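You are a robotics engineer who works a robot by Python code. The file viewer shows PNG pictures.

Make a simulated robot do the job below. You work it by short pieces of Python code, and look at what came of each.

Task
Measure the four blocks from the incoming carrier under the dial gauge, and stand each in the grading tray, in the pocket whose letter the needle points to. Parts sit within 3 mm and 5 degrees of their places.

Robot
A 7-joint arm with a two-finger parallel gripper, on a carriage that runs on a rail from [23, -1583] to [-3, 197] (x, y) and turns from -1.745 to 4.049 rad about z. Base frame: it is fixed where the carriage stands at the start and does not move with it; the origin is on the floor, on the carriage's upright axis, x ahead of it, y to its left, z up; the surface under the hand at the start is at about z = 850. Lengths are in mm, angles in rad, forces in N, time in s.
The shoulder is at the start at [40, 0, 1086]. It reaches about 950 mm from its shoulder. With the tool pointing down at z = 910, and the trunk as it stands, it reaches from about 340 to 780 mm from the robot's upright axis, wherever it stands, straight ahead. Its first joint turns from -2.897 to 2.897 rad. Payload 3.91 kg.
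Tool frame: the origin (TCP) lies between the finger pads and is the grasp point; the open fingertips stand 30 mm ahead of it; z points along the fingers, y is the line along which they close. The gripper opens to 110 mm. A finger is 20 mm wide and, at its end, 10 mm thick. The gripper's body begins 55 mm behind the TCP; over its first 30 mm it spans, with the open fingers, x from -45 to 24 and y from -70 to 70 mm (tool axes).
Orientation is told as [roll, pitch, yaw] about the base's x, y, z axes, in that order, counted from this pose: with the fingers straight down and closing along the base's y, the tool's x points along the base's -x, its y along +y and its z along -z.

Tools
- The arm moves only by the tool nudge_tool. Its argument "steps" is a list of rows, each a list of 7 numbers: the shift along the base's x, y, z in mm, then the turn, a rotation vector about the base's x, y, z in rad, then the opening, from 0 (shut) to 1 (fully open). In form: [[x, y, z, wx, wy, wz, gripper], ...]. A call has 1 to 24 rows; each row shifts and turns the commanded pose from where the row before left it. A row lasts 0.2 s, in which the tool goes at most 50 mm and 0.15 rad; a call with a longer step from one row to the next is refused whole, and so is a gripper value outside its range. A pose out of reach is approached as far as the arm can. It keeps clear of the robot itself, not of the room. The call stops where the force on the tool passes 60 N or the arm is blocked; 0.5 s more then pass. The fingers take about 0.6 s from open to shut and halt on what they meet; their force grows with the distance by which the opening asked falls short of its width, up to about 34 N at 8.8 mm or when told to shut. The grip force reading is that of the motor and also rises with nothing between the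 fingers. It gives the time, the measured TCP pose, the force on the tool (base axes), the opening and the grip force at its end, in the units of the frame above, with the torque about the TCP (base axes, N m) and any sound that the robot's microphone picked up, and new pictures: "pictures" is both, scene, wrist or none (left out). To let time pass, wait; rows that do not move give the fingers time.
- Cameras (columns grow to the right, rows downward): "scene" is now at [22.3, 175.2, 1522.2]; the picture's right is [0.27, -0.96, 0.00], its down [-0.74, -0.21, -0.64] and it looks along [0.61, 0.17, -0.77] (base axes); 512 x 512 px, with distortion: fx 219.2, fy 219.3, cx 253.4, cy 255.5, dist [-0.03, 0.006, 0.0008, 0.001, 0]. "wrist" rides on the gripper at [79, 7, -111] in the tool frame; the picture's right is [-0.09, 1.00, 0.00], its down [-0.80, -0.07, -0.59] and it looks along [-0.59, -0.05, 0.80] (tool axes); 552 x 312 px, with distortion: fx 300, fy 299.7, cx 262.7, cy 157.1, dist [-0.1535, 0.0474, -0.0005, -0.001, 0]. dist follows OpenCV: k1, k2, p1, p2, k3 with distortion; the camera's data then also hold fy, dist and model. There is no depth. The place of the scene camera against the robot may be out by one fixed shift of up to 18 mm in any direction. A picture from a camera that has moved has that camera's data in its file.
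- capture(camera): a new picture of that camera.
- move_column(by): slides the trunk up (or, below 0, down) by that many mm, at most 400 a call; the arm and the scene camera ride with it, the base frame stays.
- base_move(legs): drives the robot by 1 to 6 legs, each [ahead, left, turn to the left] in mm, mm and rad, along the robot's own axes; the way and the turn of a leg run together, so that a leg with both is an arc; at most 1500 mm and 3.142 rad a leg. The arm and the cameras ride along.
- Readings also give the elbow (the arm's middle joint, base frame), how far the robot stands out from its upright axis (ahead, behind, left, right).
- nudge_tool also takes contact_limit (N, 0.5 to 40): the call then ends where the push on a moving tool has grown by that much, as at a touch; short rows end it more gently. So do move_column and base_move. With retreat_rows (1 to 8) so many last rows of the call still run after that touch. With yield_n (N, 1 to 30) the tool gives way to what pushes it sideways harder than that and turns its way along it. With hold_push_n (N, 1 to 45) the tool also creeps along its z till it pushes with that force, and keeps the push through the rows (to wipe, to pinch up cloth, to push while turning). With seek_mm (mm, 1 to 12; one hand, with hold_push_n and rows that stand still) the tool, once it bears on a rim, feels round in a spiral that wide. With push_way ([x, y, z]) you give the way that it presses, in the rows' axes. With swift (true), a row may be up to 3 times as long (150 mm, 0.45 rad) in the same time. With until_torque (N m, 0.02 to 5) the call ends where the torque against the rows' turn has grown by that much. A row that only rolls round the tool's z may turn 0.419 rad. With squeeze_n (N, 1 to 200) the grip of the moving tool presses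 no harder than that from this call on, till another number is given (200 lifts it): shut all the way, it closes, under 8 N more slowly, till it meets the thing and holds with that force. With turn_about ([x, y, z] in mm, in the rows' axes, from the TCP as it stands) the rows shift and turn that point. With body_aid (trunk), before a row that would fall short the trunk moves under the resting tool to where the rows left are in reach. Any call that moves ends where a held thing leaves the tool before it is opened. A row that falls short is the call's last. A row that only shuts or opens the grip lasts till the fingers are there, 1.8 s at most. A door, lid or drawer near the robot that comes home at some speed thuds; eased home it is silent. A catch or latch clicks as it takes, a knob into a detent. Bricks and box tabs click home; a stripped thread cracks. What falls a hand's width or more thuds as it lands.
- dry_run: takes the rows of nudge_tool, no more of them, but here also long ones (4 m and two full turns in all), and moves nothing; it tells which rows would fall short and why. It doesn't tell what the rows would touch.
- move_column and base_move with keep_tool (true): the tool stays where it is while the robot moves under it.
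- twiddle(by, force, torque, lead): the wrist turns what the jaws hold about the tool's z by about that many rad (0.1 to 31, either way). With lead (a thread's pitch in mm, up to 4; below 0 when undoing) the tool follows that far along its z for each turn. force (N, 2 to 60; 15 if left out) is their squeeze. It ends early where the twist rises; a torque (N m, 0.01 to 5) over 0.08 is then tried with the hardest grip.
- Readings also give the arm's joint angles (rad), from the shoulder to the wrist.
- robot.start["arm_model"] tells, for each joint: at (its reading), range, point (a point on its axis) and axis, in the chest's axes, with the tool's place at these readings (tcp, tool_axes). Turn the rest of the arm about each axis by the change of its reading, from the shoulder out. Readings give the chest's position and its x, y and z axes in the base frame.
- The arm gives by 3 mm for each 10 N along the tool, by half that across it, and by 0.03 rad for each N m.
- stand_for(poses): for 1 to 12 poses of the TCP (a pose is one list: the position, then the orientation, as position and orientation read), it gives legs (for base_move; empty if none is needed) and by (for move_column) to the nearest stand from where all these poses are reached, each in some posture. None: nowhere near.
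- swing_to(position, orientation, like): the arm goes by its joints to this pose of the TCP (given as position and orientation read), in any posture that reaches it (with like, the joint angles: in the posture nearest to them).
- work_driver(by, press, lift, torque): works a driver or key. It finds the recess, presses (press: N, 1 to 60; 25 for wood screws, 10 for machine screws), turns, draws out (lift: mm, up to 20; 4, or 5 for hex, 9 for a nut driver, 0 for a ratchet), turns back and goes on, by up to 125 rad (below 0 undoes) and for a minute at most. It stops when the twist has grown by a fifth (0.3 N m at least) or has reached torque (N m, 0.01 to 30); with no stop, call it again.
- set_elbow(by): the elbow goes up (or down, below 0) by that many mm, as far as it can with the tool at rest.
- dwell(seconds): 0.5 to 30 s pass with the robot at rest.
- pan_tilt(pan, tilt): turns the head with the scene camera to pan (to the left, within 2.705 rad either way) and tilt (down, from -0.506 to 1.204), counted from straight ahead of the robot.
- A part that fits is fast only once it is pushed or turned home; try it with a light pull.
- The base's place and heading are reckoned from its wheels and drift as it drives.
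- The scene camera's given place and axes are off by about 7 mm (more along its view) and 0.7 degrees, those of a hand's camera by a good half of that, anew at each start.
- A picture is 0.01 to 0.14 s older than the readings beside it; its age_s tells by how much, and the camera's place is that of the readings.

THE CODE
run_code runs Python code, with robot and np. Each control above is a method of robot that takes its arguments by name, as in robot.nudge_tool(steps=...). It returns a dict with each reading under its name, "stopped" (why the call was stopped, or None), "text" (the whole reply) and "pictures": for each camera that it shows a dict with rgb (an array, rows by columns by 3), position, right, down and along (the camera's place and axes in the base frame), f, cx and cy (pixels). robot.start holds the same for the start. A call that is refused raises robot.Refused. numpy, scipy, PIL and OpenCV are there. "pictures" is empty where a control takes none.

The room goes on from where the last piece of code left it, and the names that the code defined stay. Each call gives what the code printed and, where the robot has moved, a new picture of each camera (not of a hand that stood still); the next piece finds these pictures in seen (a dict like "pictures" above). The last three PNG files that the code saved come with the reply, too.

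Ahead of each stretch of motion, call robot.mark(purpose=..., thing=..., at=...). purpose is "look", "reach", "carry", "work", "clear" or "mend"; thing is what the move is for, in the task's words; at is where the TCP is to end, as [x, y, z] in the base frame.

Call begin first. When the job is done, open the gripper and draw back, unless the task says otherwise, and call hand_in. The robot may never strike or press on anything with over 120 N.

Request:
begin()

```text
The code runs in /workdir/runs/start0.
t: 0.0
position: [344.9, 243.1, 1175.7]
orientation: [0.0, -0.001, -0.001]
force: [0.4, 0.0, -0.6]
ft_torque: [-0.02, 0.02, 0.02]
gripper_width: 110.0
gripper_force: 0.1
joint angles: [-0.024, 0.003, 0.648, 1.911, -0.002, 1.229, 0.674]
elbow: [70.3, 24.7, 1466.4]
trunk travel left (down, up): [-531.0, 59.0]
robot x, y, heading: [-1.3, 0.3, -0.004]
stands out: [401.0, 209.0, 408.0, 1795.0]
chest position: [0.3, -0.7, 1085.9]
chest axes: [[1.0, 0.0, 0.0], [0.0, 1.0, 0.0], [0.0, 0.0, 1.0]]
head pan, tilt: [0.274, 0.88]
at 0 s; pictures: scene, wrist
```

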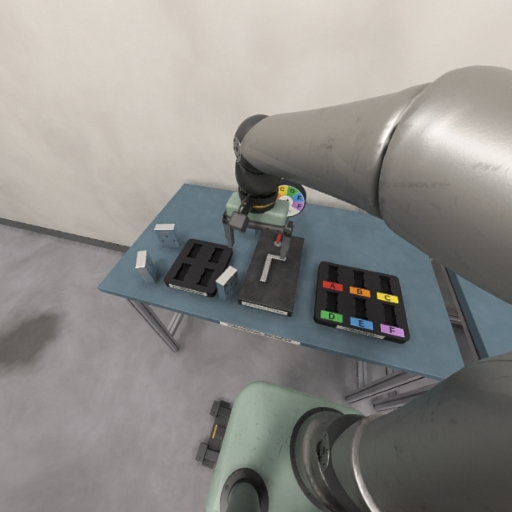

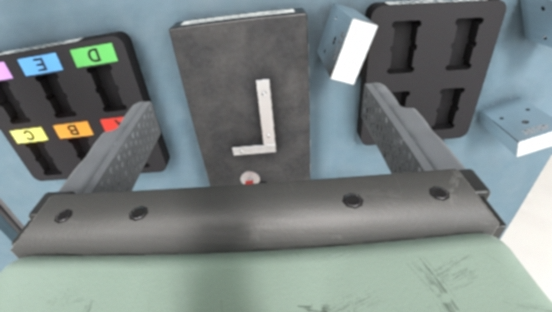

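```python
from PIL import Image
import cv2
print(robot.start.keys())
print(robot.start['text'])
P=robot.start['pictures']
for k,v in P.items():
    print(k,{a:b for a,b in v.items() if a!='rgb'})
print(robot.start['arm_model'])
def save(img,name,box=None,s=3):
    if box is not None:
        img=img[box[1]:box[3],box[0]:box[2]]
    img=cv2.resize(img,None,fx=s,fy=s,interpolation=cv2.INTER_CUBIC)
    Image.fromarray(img).save(name)
save(P['scene']['rgb'],'a.png',(90,160,330,360),5)
save(P['scene']['rgb'],'b.png',(230,160,470,380),5)
save(P['wrist']['rgb'],'c.png',None,2.5)
```

```text
dict_keys(['stopped', 'text', 't', 'position', 'orientation', 'force', 'ft_torque', 'gripper_width', 'gripper_force', 'joint angles', 'elbow', 'trunk travel left (down, up)', 'robot x, y, heading', 'stands out', 'chest position', 'chest axes', 'head pan, tilt', 'pictures', 'arm_model'])
t: 0.0
position: [344.9, 243.1, 1175.7]
orientation: [0.0, -0.001, -0.001]
force: [0.4, 0.0, -0.6]
ft_torque: [-0.02, 0.02, 0.02]
gripper_width: 110.0
gripper_force: 0.1
joint angles: [-0.024, 0.003, 0.648, 1.911, -0.002, 1.229, 0.674]
elbow: [70.3, 24.7, 1466.4]
trunk travel left (down, up): [-531.0, 59.0]
robot x, y, heading: [-1.3, 0.3, -0.004]
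stands out: [401.0, 209.0, 408.0, 1795.0]
chest position: [0.3, -0.7, 1085.9]
chest axes: [[1.0, 0.0, 0.0], [0.0, 1.0, 0.0], [0.0, 0.0, 1.0]]
head pan, tilt: [0.274, 0.88]
scene {'position': array([  22.3,  175.2, 1522.2]), 'right': array([ 0.2705, -0.9627,  0.    ]), 'down': array([-0.7423, -0.2086, -0.6368]), 'along': array([ 0.613 ,  0.1723, -0.7711]), 'f': 219.2, 'cx': 253.4, 'cy': 255.5, 'fy': 219.3, 'dist': array([-0.03  ,  0.006 ,  0.0008,  0.001 ,  0.    ]), 'model': 'radial', 'age_s': 0.13}
wrist {'position': array([ 266.4,  248.7, 1287.5]), 'right': array([8.800e-02, 9.961e-01, 7.000e-04]), 'down': array([ 0.8012, -0.0713,  0.5941]), 'along': array([ 0.5919, -0.0517, -0.8044]), 'f': 300.0, 'cx': 262.7, 'cy': 157.1, 'fy': 299.7, 'dist': array([-0.1535,  0.0474, -0.0005, -0.001 ,  0.    ]), 'model': 'radial', 'age_s': 0.101}
{'at': [-0.02426, 0.00401, 0.64787, 1.91044, -0.00262, 1.22801, 0.673], 'range': [[-2.86234, 2.86234], [-1.46608, 2.05949], [-2.56563, 2.56563], [0.03491, 2.56563], [-2.86234, 2.86234], [-2.00713, 2.00713], [-3.00197, 3.00197]], 'point': [[40.0, 0.0, -160.0], [40.0, 0.0, 0.0], [40.5, 0.0, 114.0], [71.1, 23.6, 379.9], [165.9, 99.0, 376.7], [346.2, 242.7, 294.4], [346.2, 242.7, 224.4]], 'axis': [[0.0, 0.0, -1.0], [-0.0242, 0.9997, 0.0], [0.004, 0.0001, 1.0], [-0.6226, 0.7825, 0.0024], [0.7365, 0.587, -0.3362], [-0.6233, 0.782, 0.0], [0.0, 0.0, -1.0]], 'slides': [False, False, False, False, False, False, False], 'tcp': [346.2, 242.7, 89.4], 'tool_axes': [[-1.0, 0.0, 0.0], [0.0, 1.0, 0.0], [0.0, 0.0, -1.0]]}
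at 0 s; pictures: a.png, b.png, c.png
```

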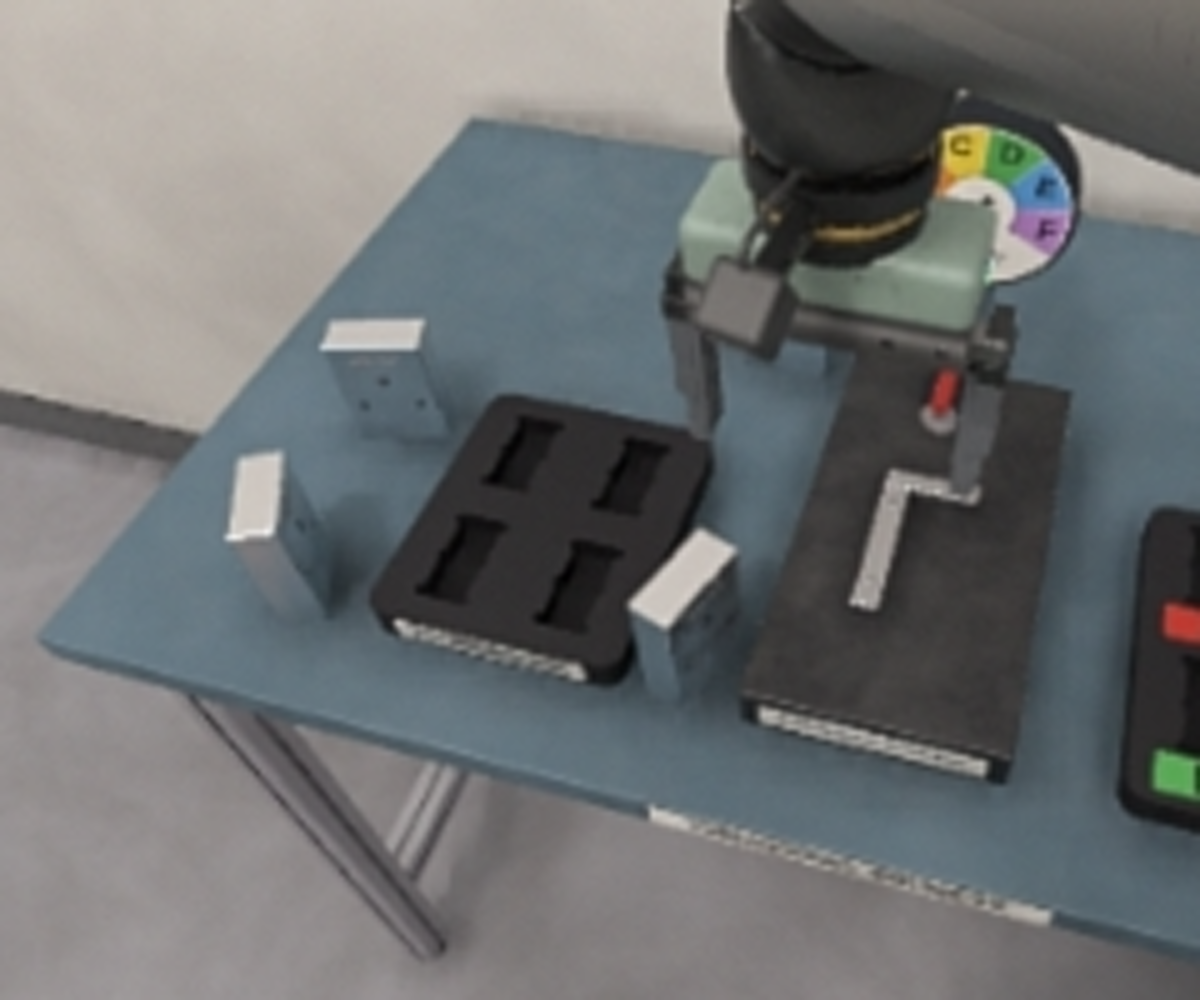

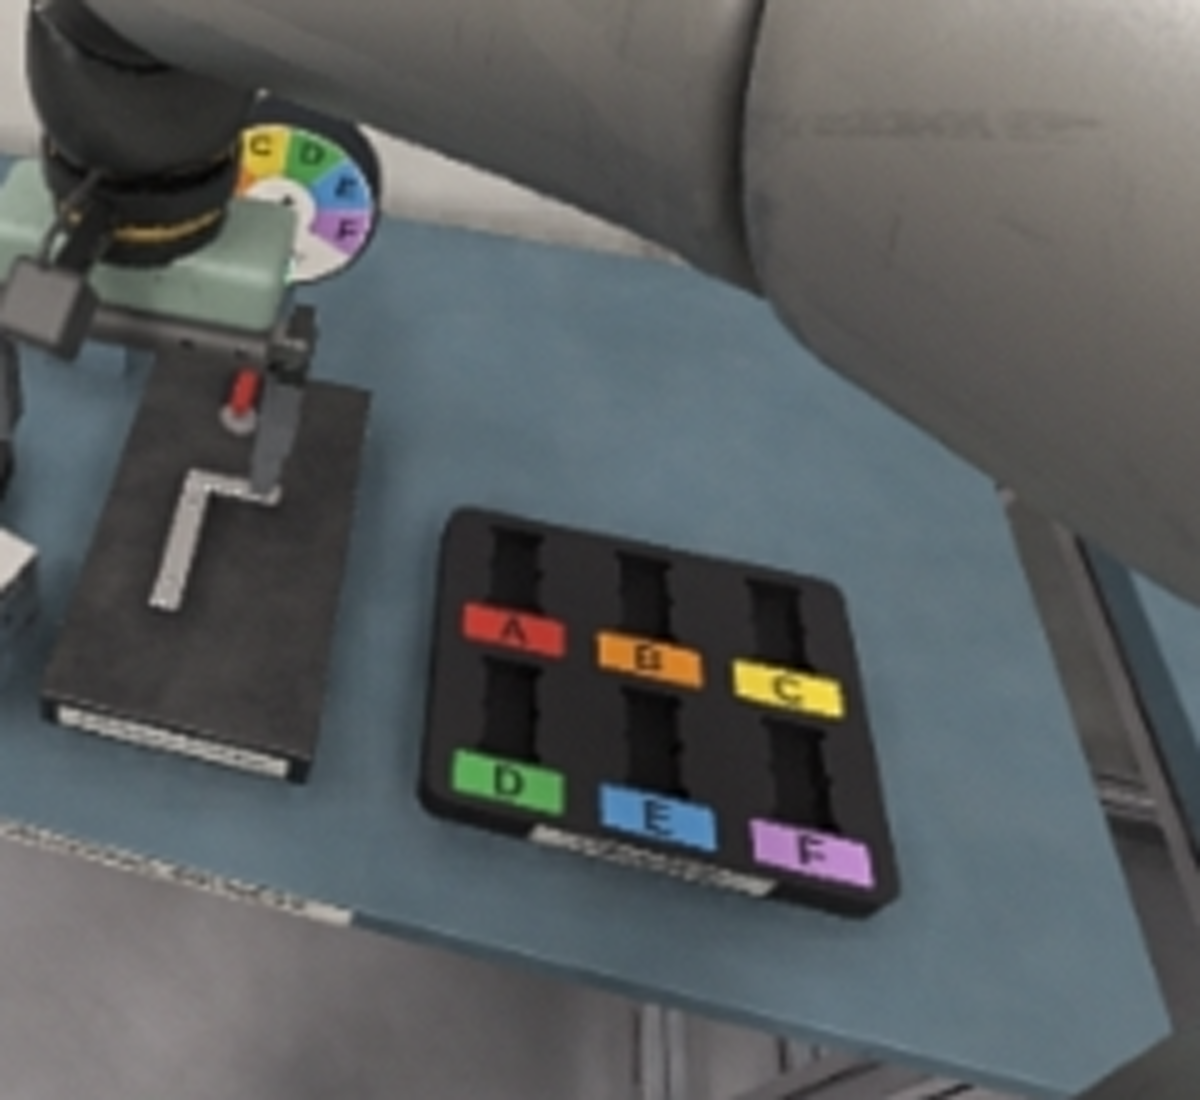

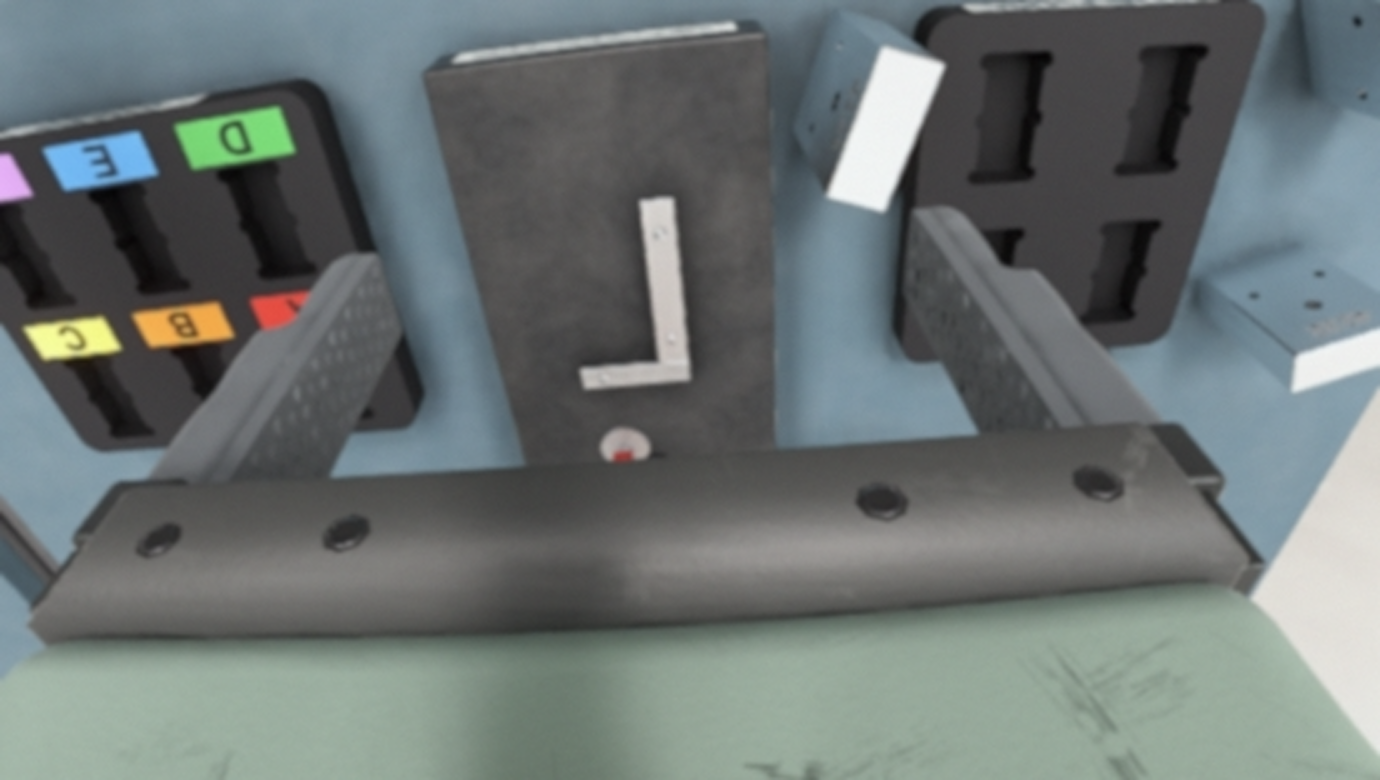

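```python
def Kof(c): return np.array([[c['f'],0,c['cx']],[0,c.get('fy',c['f']),c['cy']],[0,0,1.]])
def Rof(c): return np.stack([c['right'],c['down'],c['along']],1)  # cam->base
def ray(c,uv):
    p=cv2.undistortPointsIter(np.array([[uv]],float),Kof(c),np.array(c['dist'],float),None,None,(cv2.TERM_CRITERIA_COUNT|cv2.TERM_CRITERIA_EPS,100,1e-10))[0,0]
    d=Rof(c)@np.array([p[0],p[1],1.]); return d/np.linalg.norm(d)
def onz(c,uv,z):
    d=ray(c,uv); o=np.array(c['position']); return o+d*(z-o[2])/d[2]
def proj(c,X):
    X=np.atleast_2d(np.array(X,float)); Xc=(X-c['position'])@Rof(c)
    return cv2.projectPoints(Xc,np.zeros(3),np.zeros(3),Kof(c),np.array(c['dist'],float))[0][:,0]
def tri(*obs):
    A=np.zeros((3,3));b=np.zeros(3)
    for c,uv in obs:
        d=ray(c,uv);M=np.eye(3)-np.outer(d,d);A+=M;b+=M@c['position']
    X=np.linalg.solve(A,b)
    return X,[np.linalg.norm(np.cross(X-c['position'],ray(c,uv))) for c,uv in obs]
np.set_printoptions(precision=1,suppress=True)
def avg(cam,n=8):
    r=[robot.capture(camera=cam) for _ in range(n)]
    c=dict(r[-1]['pictures'][cam]); c['rgb']=np.clip(np.mean([x['pictures'][cam]['rgb'].astype(float) for x in r],0)+.5,0,255).astype(np.uint8)
    return c
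S0=avg('scene');W0=avg('wrist')
print(S0['position'],W0['position'])
def A(x,y): return (90+(x+.5)/5-.5,160+(y+.5)/5-.5)
def B(x,y): return (230+(x+.5)/5-.5,160+(y+.5)/5-.5)
def C(x,y): return ((x+.5)/2.5-.5,(y+.5)/2.5-.5)
pairs={'plate FL':(A(745,695),C(766,33)),'plate FR':(A(1010,760),C(425,72)),
'fence front L':(A(850,603),C(673,198)),'fence corner':(A(890,470),C(690,380)),
'foot':(A(938,420),C(625,445)),
'b1 a':(A(630,602),C(945,65)),'b1 b':(A(665,628),C(885,46)),'b1 c':(A(738,548),C(828,197)),'b1 d':(A(701,529),C(884,211)),
'b2 a':(A(420,349),C(1297,354)),'b2 b':(A(425,320),C(1292,391)),
'D fl':(B(452,790),C(281,106)),'D fr':(B(563,816),C(175,124)),'D br':(B(565,771),C(193,171)),'D bl':(B(456,749),C(296,153)),
'C br':(B(838,681),C(42,361)),'C fl':(B(736,694),C(106,318)),
}
for k,(a,b) in pairs.items(): print(k,*tri((S0,a),(W0,b)))
save(S0['rgb'],'a.png',(120,200,260,310),9)
save(S0['rgb'],'b.png',(215,170,325,350),7)
save(S0['rgb'],'c.png',(300,250,420,355),9)
```

```text
[  22.3  175.2 1522.2] [ 266.4  248.7 1287.5]
plate FL [336.1 303.7 899.5] [np.float64(8.13903273184723), np.float64(8.139032731847104)]
plate FR [331.6 137.8 919.6] [np.float64(7.829586430396533), np.float64(7.8295864303965645)]
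fence front L [398.4 251.8 941.6] [np.float64(9.111095511562286), np.float64(9.111095511562382)]
fence corner [469.8 249.5 992.9] [np.float64(6.444902553506867), np.float64(6.444902553506884)]
foot [ 439.4  222.4 1077.1] [np.float64(3.4023920950771616), np.float64(3.40239209507724)]
b1 a [345.7 376.8 956.3] [np.float64(9.560594220639713), np.float64(9.560594220639757)]
b1 b [335.1 349.4 956.9] [np.float64(9.671198554589186), np.float64(9.671198554589168)]
b1 c [393.4 321.9 974.9] [np.float64(9.080964824819644), np.float64(9.080964824819553)]
b1 d [410.3 353.1 958.8] [np.float64(9.559328687823237), np.float64(9.559328687823353)]
b2 a [557.7 664.  902.3] [np.float64(1.9540689868811958), np.float64(1.9540689868809482)]
b2 b [597.6 684.1 893.9] [np.float64(2.2059820301213144), np.float64(2.205982030121526)]
D fl [340.4  54.4 909.2] [np.float64(6.764596594786863), np.float64(6.764596594786942)]
D fr [342.   -9.4 907.3] [np.float64(5.935734322170477), np.float64(5.935734322170716)]
D br [367.3  -7.4 912.7] [np.float64(4.87174310638519), np.float64(4.871743106384977)]
D bl [364.4  56.  914.2] [np.float64(6.053813173733225), np.float64(6.053813173733208)]
C br [ 474.7 -172.2  914.2] [np.float64(3.9399184869978088), np.float64(3.939918486997791)]
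C fl [ 450.2 -110.3  910.8] [np.float64(4.248428038417111), np.float64(4.248428038417178)]
at 0 s; pictures: a.png, b.png, c.png
```

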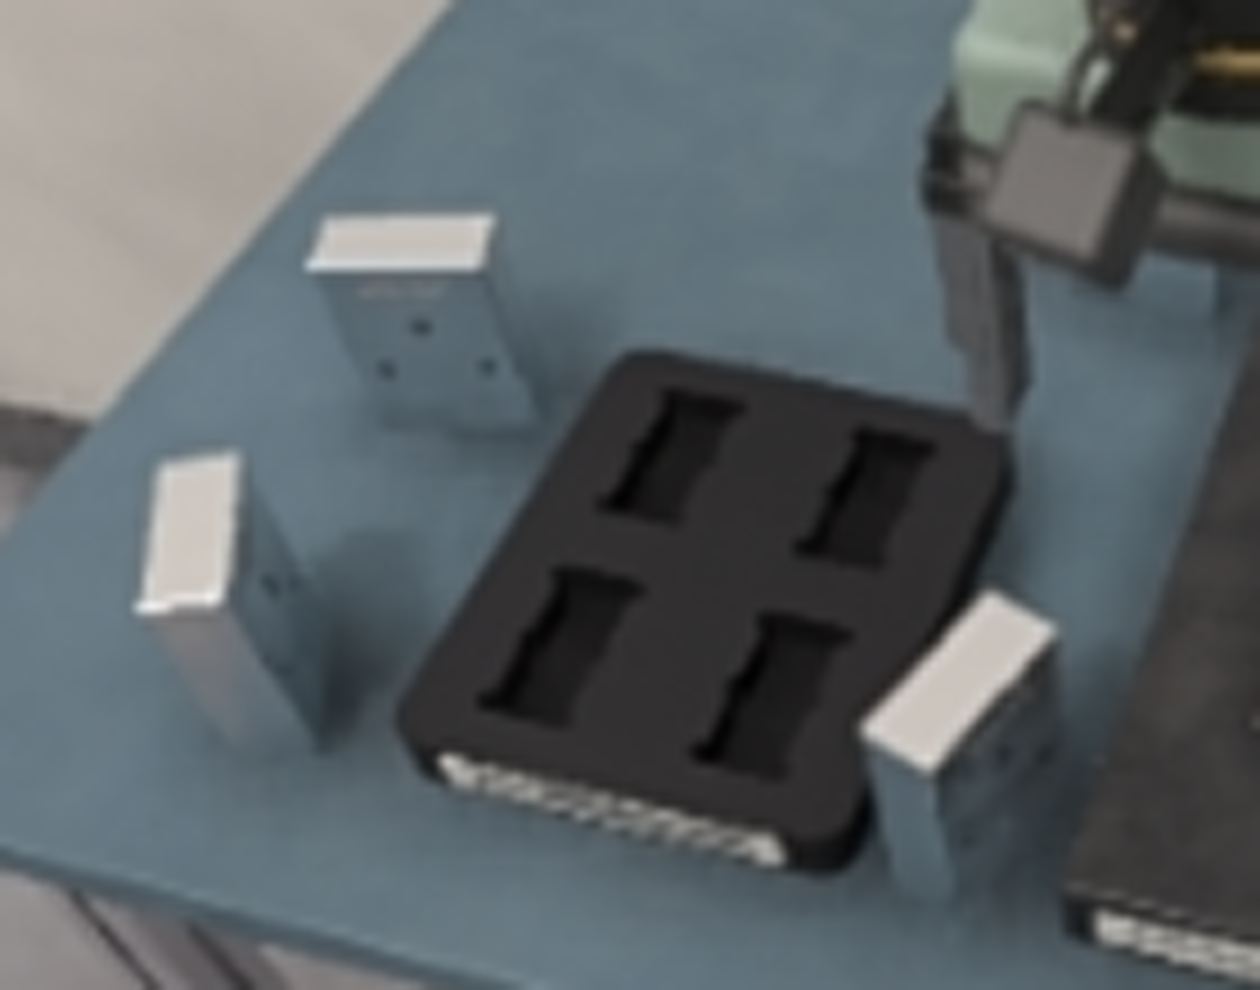

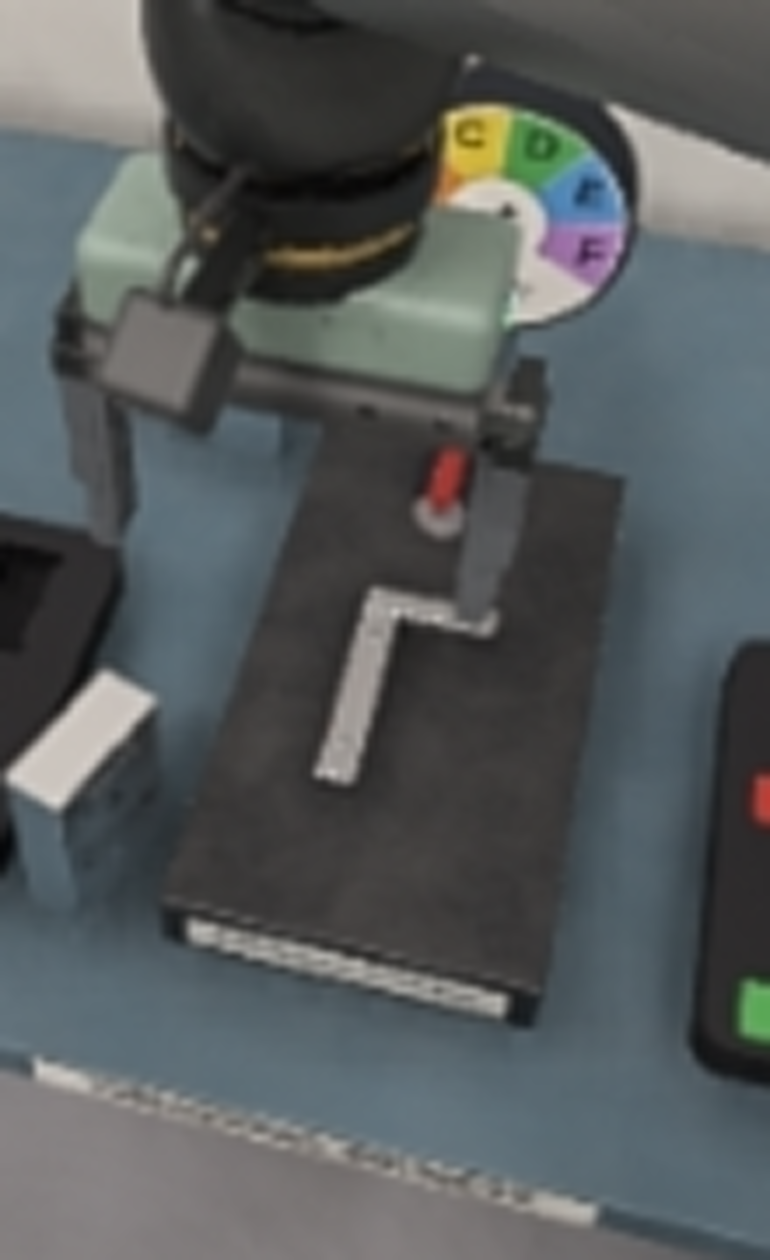

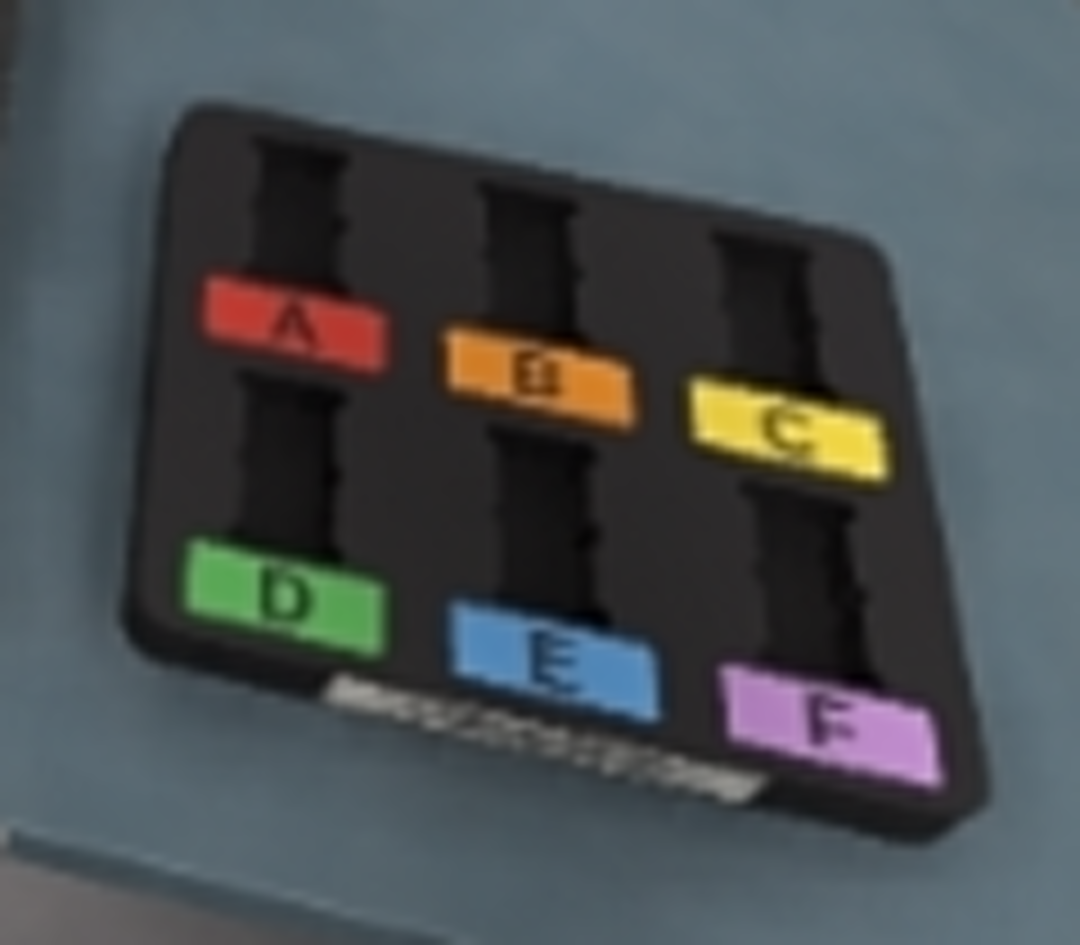

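```python
def crop(x0,y0,s): return lambda x,y:(x0+(x+.5)/s-.5,y0+(y+.5)/s-.5)
a=crop(120,200,9);b=crop(215,170,7);c_=crop(300,250,9)
def height(c,bot,top,z0=850):
    Pb=onz(c,bot,z0); zs=np.arange(z0,z0+400,.25)
    e=[np.linalg.norm(proj(c,[Pb[0],Pb[1],z])[0]-top) for z in zs]
    return Pb,zs[np.argmin(e)],round(min(e),2)
print(height(S0,a(540,428),a(478,268)))
print(height(S0,a(320,750),a(222,606)))
print(height(S0,a(950,903),a(928,773)))
print('plate',height(S0,b(535,1028),b(540,992)))
print('plate',height(S0,b(168,938),b(163,900)))
print('w',height(W0,C(840,10),C(885,46)))
print('w plate',height(W0,C(445,54),C(425,72)))
for z in (935,945,955):
  print(z)
  for nm,pts in {'b2':[(306,269),(478,268),(496,214),(325,217)],'b3':[(137,610),(222,606),(241,451),(160,460)],'b1':[(861,729),(928,773),(1058,630),(994,591)]}.items():
    Q=np.array([onz(S0,a(*p),z) for p in pts]); print(nm,Q.mean(0),np.linalg.norm(Q-np.roll(Q,1,0),axis=1))
  Q=np.array([onz(W0,C(*p),z) for p in [(945,65),(885,46),(828,197),(884,211)]]); print('b1 w',Q.mean(0),np.linalg.norm(Q-np.roll(Q,1,0),axis=1))
for k,(p,q) in pairs.items(): print(k,onz(S0,p,875),onz(W0,q,875))
print('plate BR',onz(S0,b(625,480),875))
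pos=np.array(robot.start['position'])
for dy in (55,65,-55,-65):
    for dx in (-10,10): print(dy,dx,(proj(S0,pos+[dx,dy,-30])[0]+.5-[215,170])*7-.5, (proj(W0,pos+[dx,dy,-30])[0]+.5)*2.5-.5)
save(W0['rgb'],'a.png',(150,0,410,200),5)
save(W0['rgb'],'b.png',(0,20,200,200),6)
save(W0['rgb'],'c.png',(350,0,552,180),6)
```

```text
(array([517.5, 630.9, 850. ]), np.float64(950.75), np.float64(0.02))
(array([336.3, 634.1, 850. ]), np.float64(949.0), np.float64(0.59))
(array([341.6, 365.3, 850. ]), np.float64(942.25), np.float64(0.57))
plate (array([343.3, 138.9, 850. ]), np.float64(886.25), np.float64(0.86))
plate (array([340.9, 316.7, 850. ]), np.float64(887.75), np.float64(0.09))
w (array([337.9, 342.8, 850. ]), np.float64(946.0), np.float64(0.54))
w plate (array([341.8, 122.8, 850. ]), np.float64(893.25), np.float64(0.08))
935
b2 [537.  684.5 935. ] [33.1 75.  34.4 76.1]
b3 [371.1 679.4 935. ] [75.7 31.7 78.5 31.5]
b1 [386.8 368.5 935. ] [74.6 31.1 74.4 30.5]
b1 w [381.2 347.8 935. ] [75.1 30.4 75.5 30.5]
945
b2 [528.3 675.8 945. ] [32.6 73.7 33.8 74.8]
b3 [365.2 670.8 945. ] [74.4 31.1 77.2 31. ]
b1 [380.6 365.2 945. ] [73.3 30.6 73.1 30. ]
b1 w [378. 345. 945.] [73.  29.5 73.4 29.6]
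955
b2 [519.5 667.1 955. ] [32.  72.4 33.2 73.5]
b3 [359.3 662.2 955. ] [73.1 30.6 75.8 30.5]
b1 [374.4 361.9 955. ] [72.  30.  71.8 29.5]
b1 w [374.7 342.2 955. ] [70.8 28.6 71.2 28.7]
plate FL [346.3 317.  875. ] [343.  298.9 875. ]
plate FR [347.9 141.1 875. ] [345.4 117.1 875. ]
fence front L [434.7 268.6 875. ] [430.6 243.5 875. ]
fence corner [560.8 269.7 875. ] [560.6 245.  875. ]
foot [622.2 244.7 875. ] [613.9 194.8 875. ]
b1 a [393.6 417.4 875. ] [364.8 395.6 875. ]
b1 b [380.3 386.2 875. ] [353.3 362.  875. ]
b1 c [458.6 359.1 875. ] [437.  333.6 875. ]
b1 d [467.6 390.9 875. ] [448.  367.5 875. ]
b2 a [583.8 687.3 875. ] [575.9 691.2 875. ]
b2 b [617.9 701.2 875. ] [610.6 702.7 875. ]
D fl [351.7  52.5 875. ] [352.7  30.8 875. ]
D fr [352.8 -14.9 875. ] [353.5 -36.9 875. ]
D br [383.5 -15.4 875. ] [382.  -37.7 875. ]
D bl [380.3  52.4 875. ] [380.1  30.3 875. ]
C br [ 498.8 -192.1  875. ] [ 501.3 -220.5  875. ]
C fl [ 470.  -124.4  875. ] [ 472.5 -148.5  875. ]
plate BR [681.7 145.5 875. ]
55 -10 [168.9 546.8] [922.2 235.7]
55 10 [187.4 503.9] [912.6 317.9]
65 -10 [140.  540.7] [968.6 232.9]
65 10 [159.2 498.1] [956.1 315. ]
-55 -10 [500.4 617.4] [403.8 276.9]
-55 10 [511.4 571.2] [427.7 354.2]
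-65 -10 [531.8 624.1] [360.2 281.3]
-65 10 [542.1 577.5] [386.6 357.6]
at 0 s; pictures: a.png, b.png, c.png
```

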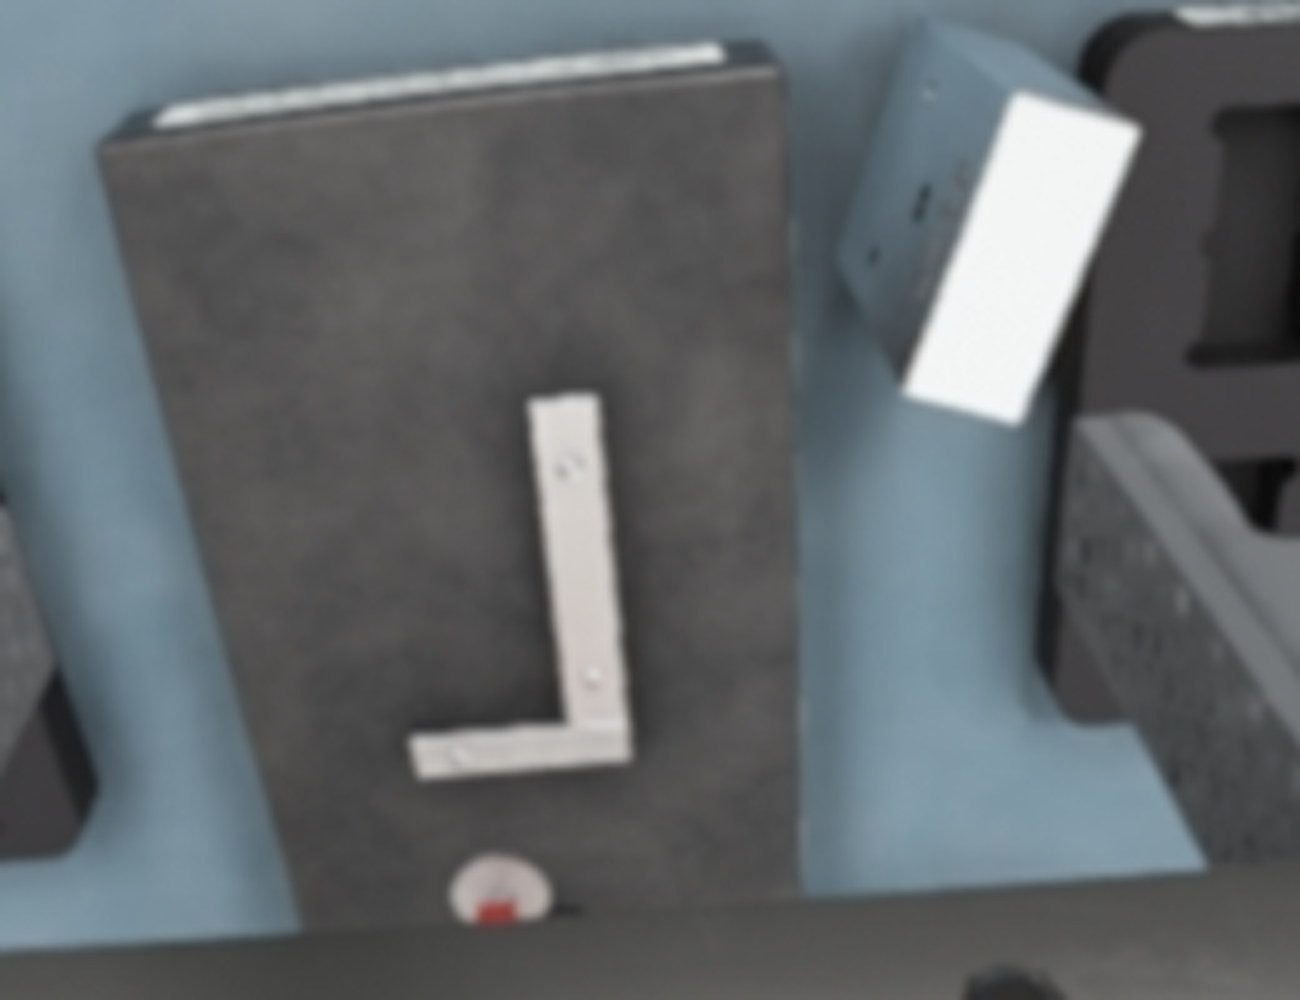

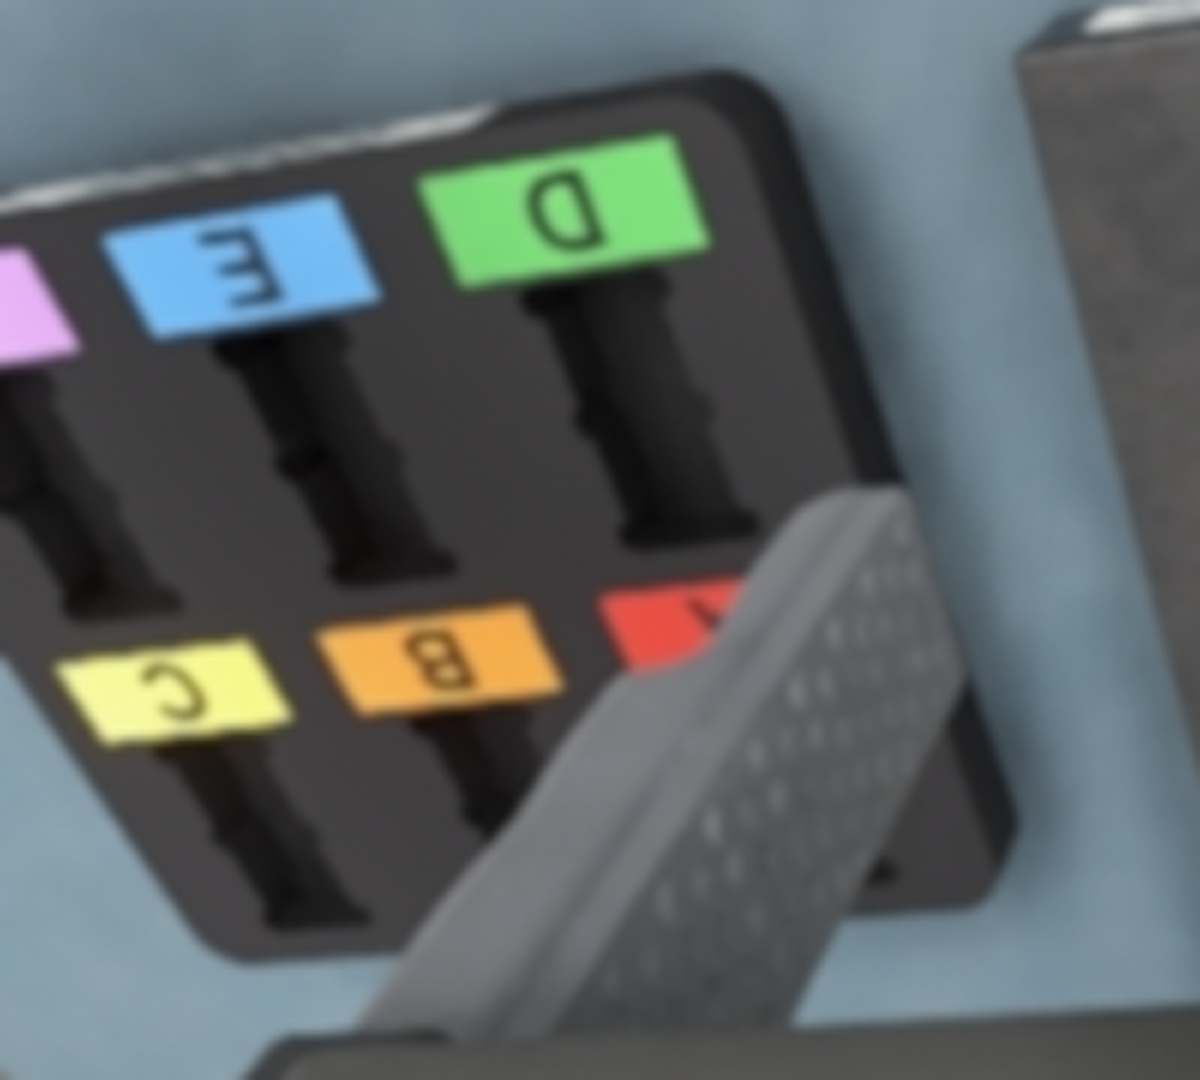

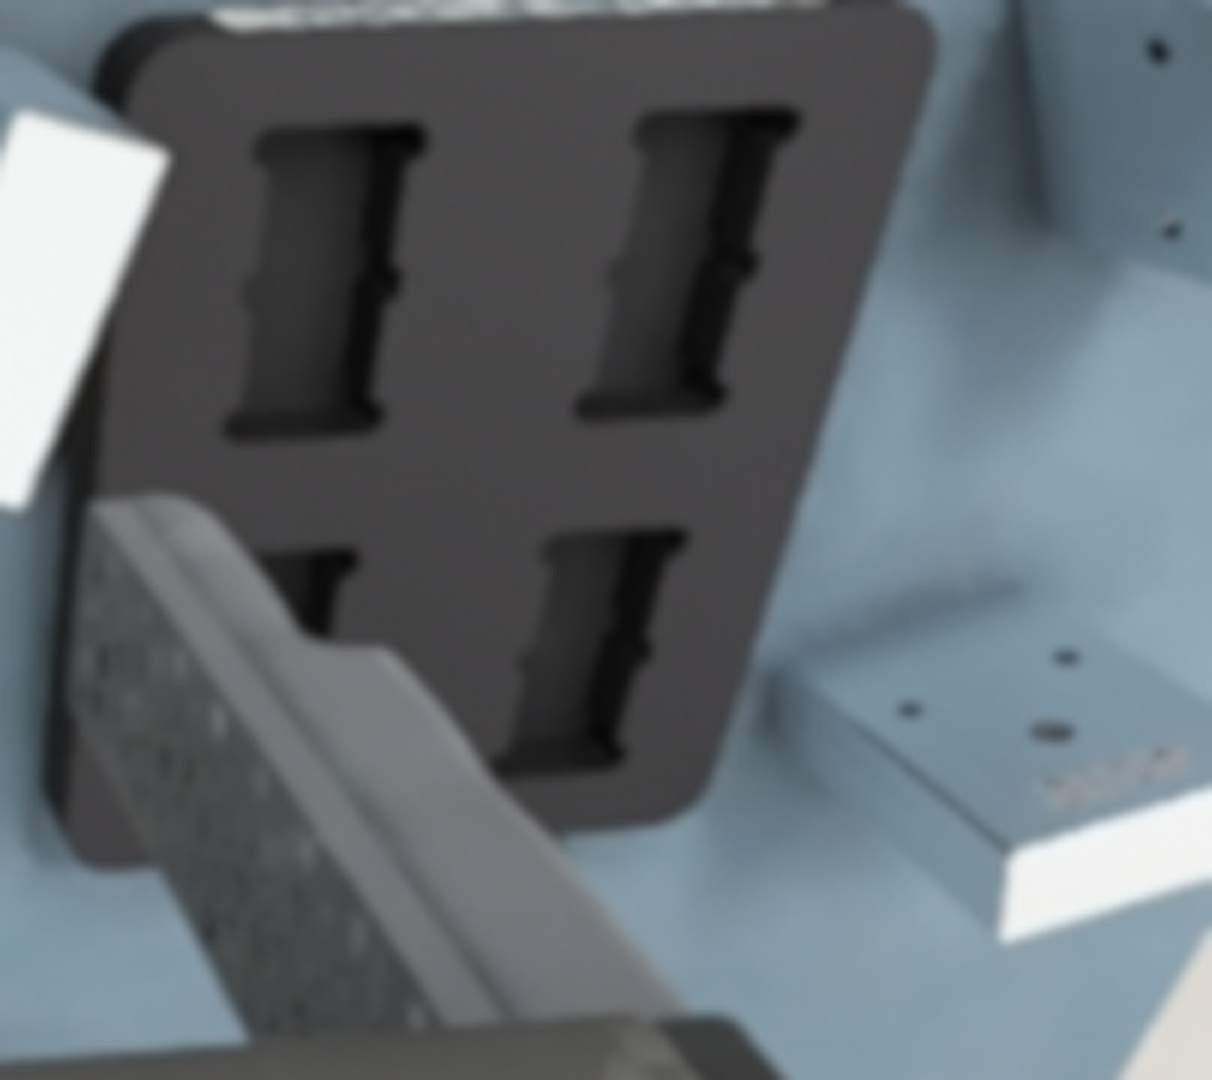

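```python
from scipy.spatial.transform import Rotation as Rot
R0=np.diag([-1.,1,-1])
def Rtool(o): return Rot.from_euler('xyz',o).as_matrix()@R0
print(Rtool([0,-0.45,0])*100)
for nm,pts in {'b2':[(306,269),(478,268),(496,214),(325,217)],'b3':[(222,606),(241,451),(160,460),(137,610)],'b1':[(928,773),(1058,630),(994,591),(861,729)]}.items():
    Q=np.array([onz(S0,a(*p),948) for p in pts]); d=Q[1]-Q[0]+Q[2]-Q[3]; print(nm,Q.mean(0),np.degrees(np.arctan2(d[1],d[0])))
print('b4 corner',onz(S0,a(1215,318),850),onz(S0,a(1140,300),850))
for x in (490,505,520):
    for p in ((510,215),(520,322),(505,103),(627,225)):
        d=ray(S0,b(*p));print(x,S0['position']+d*(x-S0['position'][0])/d[0],end=' ')
    print()
th=-0.48
poses={'b1':[368,348,928,0,th,-0.33],'b2':[530,645,928,0,th,1.87],'b2alt':[524,665,928,0,th,-1.27],'b3':[355,645,928,0,th,0.6],'g':[485,212,965,0,th,0],'D':[405,-5,940,0,th,0],'F':[405,-185,940,0,th,0],'C':[525,-185,940,0,th,0],'gpre':[420,205,975,0,th,0],'b4':[660,380,928,0,th,1.5]}
for k,p in poses.items():
    r=robot.stand_for(poses=[p]); print(k,r['text'] if isinstance(r,dict) else r)
r=robot.stand_for(poses=[p for k,p in poses.items() if k!='b2alt']);print(r)
r=robot.stand_for(poses=[p for k,p in poses.items() if k!='b2']);print(r)
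```

```text
[[-90.    0.   43.5]
 [  0.  100.    0. ]
 [-43.5   0.  -90. ]]
b2 [525.6 673.2 948. ] -73.66085912283806
b3 [363.4 668.2 948. ] 28.176637569947673
b1 [378.7 364.2 948. ] -19.2126658290407
b4 corner [669.  351.8 850. ] [671. 390. 850.]
490 [ 490.   216.9 1183.4] 490 [ 490.   207.3 1135.6] 490 [ 490.   224.  1228.2] 490 [ 490.   175.3 1187.5] 
505 [ 505.   218.3 1172.6] 505 [ 505.   208.4 1123.2] 505 [ 505.   225.6 1218.8] 505 [ 505.   175.3 1176.8] 
520 [ 520.   219.6 1161.7] 520 [ 520.   209.4 1110.8] 520 [ 520.   227.1 1209.4] 520 [ 520.   175.3 1166.1] 
b1 legs: []
by: 0.0
b2 legs: [[-3.0, 201.1, 0.0]]
by: 0.0
b2alt legs: None
by: None
b3 legs: [[-1.0, 69.4, 0.0]]
by: 0.0
g legs: []
by: 0.0
D legs: []
by: -100.0
F legs: []
by: 0.0
C legs: []
by: 0.0
gpre legs: []
by: 0.0
b4 legs: [[-3.0, 201.1, 0.0]]
by: 0.0
{'stopped': None, 'text': 'legs: [[-3.0, 201.1, 0.0]]\nby: 0.0', 'legs': [[-3.0, 201.1, 0.0]], 'by': 0.0, 'pictures': {}}
{'stopped': None, 'text': 'legs: None\nby: None', 'legs': None, 'by': None, 'pictures': {}}
at 0 s; pictures: scene, wrist
```

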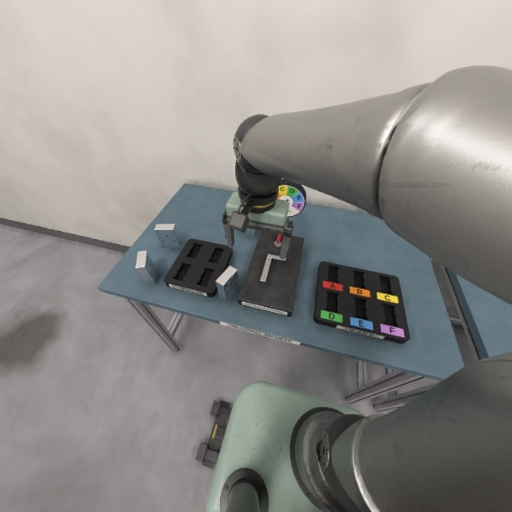

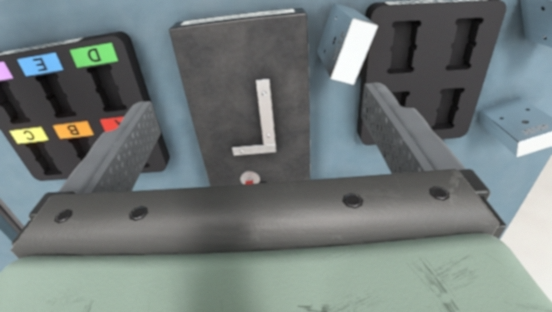

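```python
robot.mark(purpose="reach",thing="blocks by the incoming carrier",at=[343,438,1176])
r=robot.base_move(legs=[[-3,194,0]])
print(r['text'])
S1=avg('scene');W1=avg('wrist');ST1=r
print(S1['position'],W1['position'])
save(S1['rgb'],'a.png',(130,150,400,360),5)
save(W1['rgb'],'b.png',None,2.5)
```

```text
t: 1.9
position: [343.4, 434.7, 1175.3]
orientation: [0.0, -0.001, -0.001]
force: [0.7, -0.5, -0.1]
ft_torque: [-0.03, 0.02, -0.02]
gripper_width: 110.0
gripper_force: 0.0
joint angles: [-0.024, 0.003, 0.648, 1.911, -0.003, 1.229, 0.674]
elbow: [65.6, 214.7, 1467.6]
trunk travel left (down, up): [-531.0, 59.0]
robot x, y, heading: [-1.9, 192.2, 0.003]
stands out: [401.0, 209.0, 313.0, 1987.0]
chest position: [-3.5, 191.7, 1086.3]
chest axes: [[1.0, 0.0001, 0.0], [-0.0001, 1.0, 0.0002], [0.0, -0.0002, 1.0]]
head pan, tilt: [0.274, 0.88]
[  19.6  367.3 1522.2] [ 263.6  441.5 1286.4]
at 2 s; pictures: scene, wrist, a.png, b.png
```

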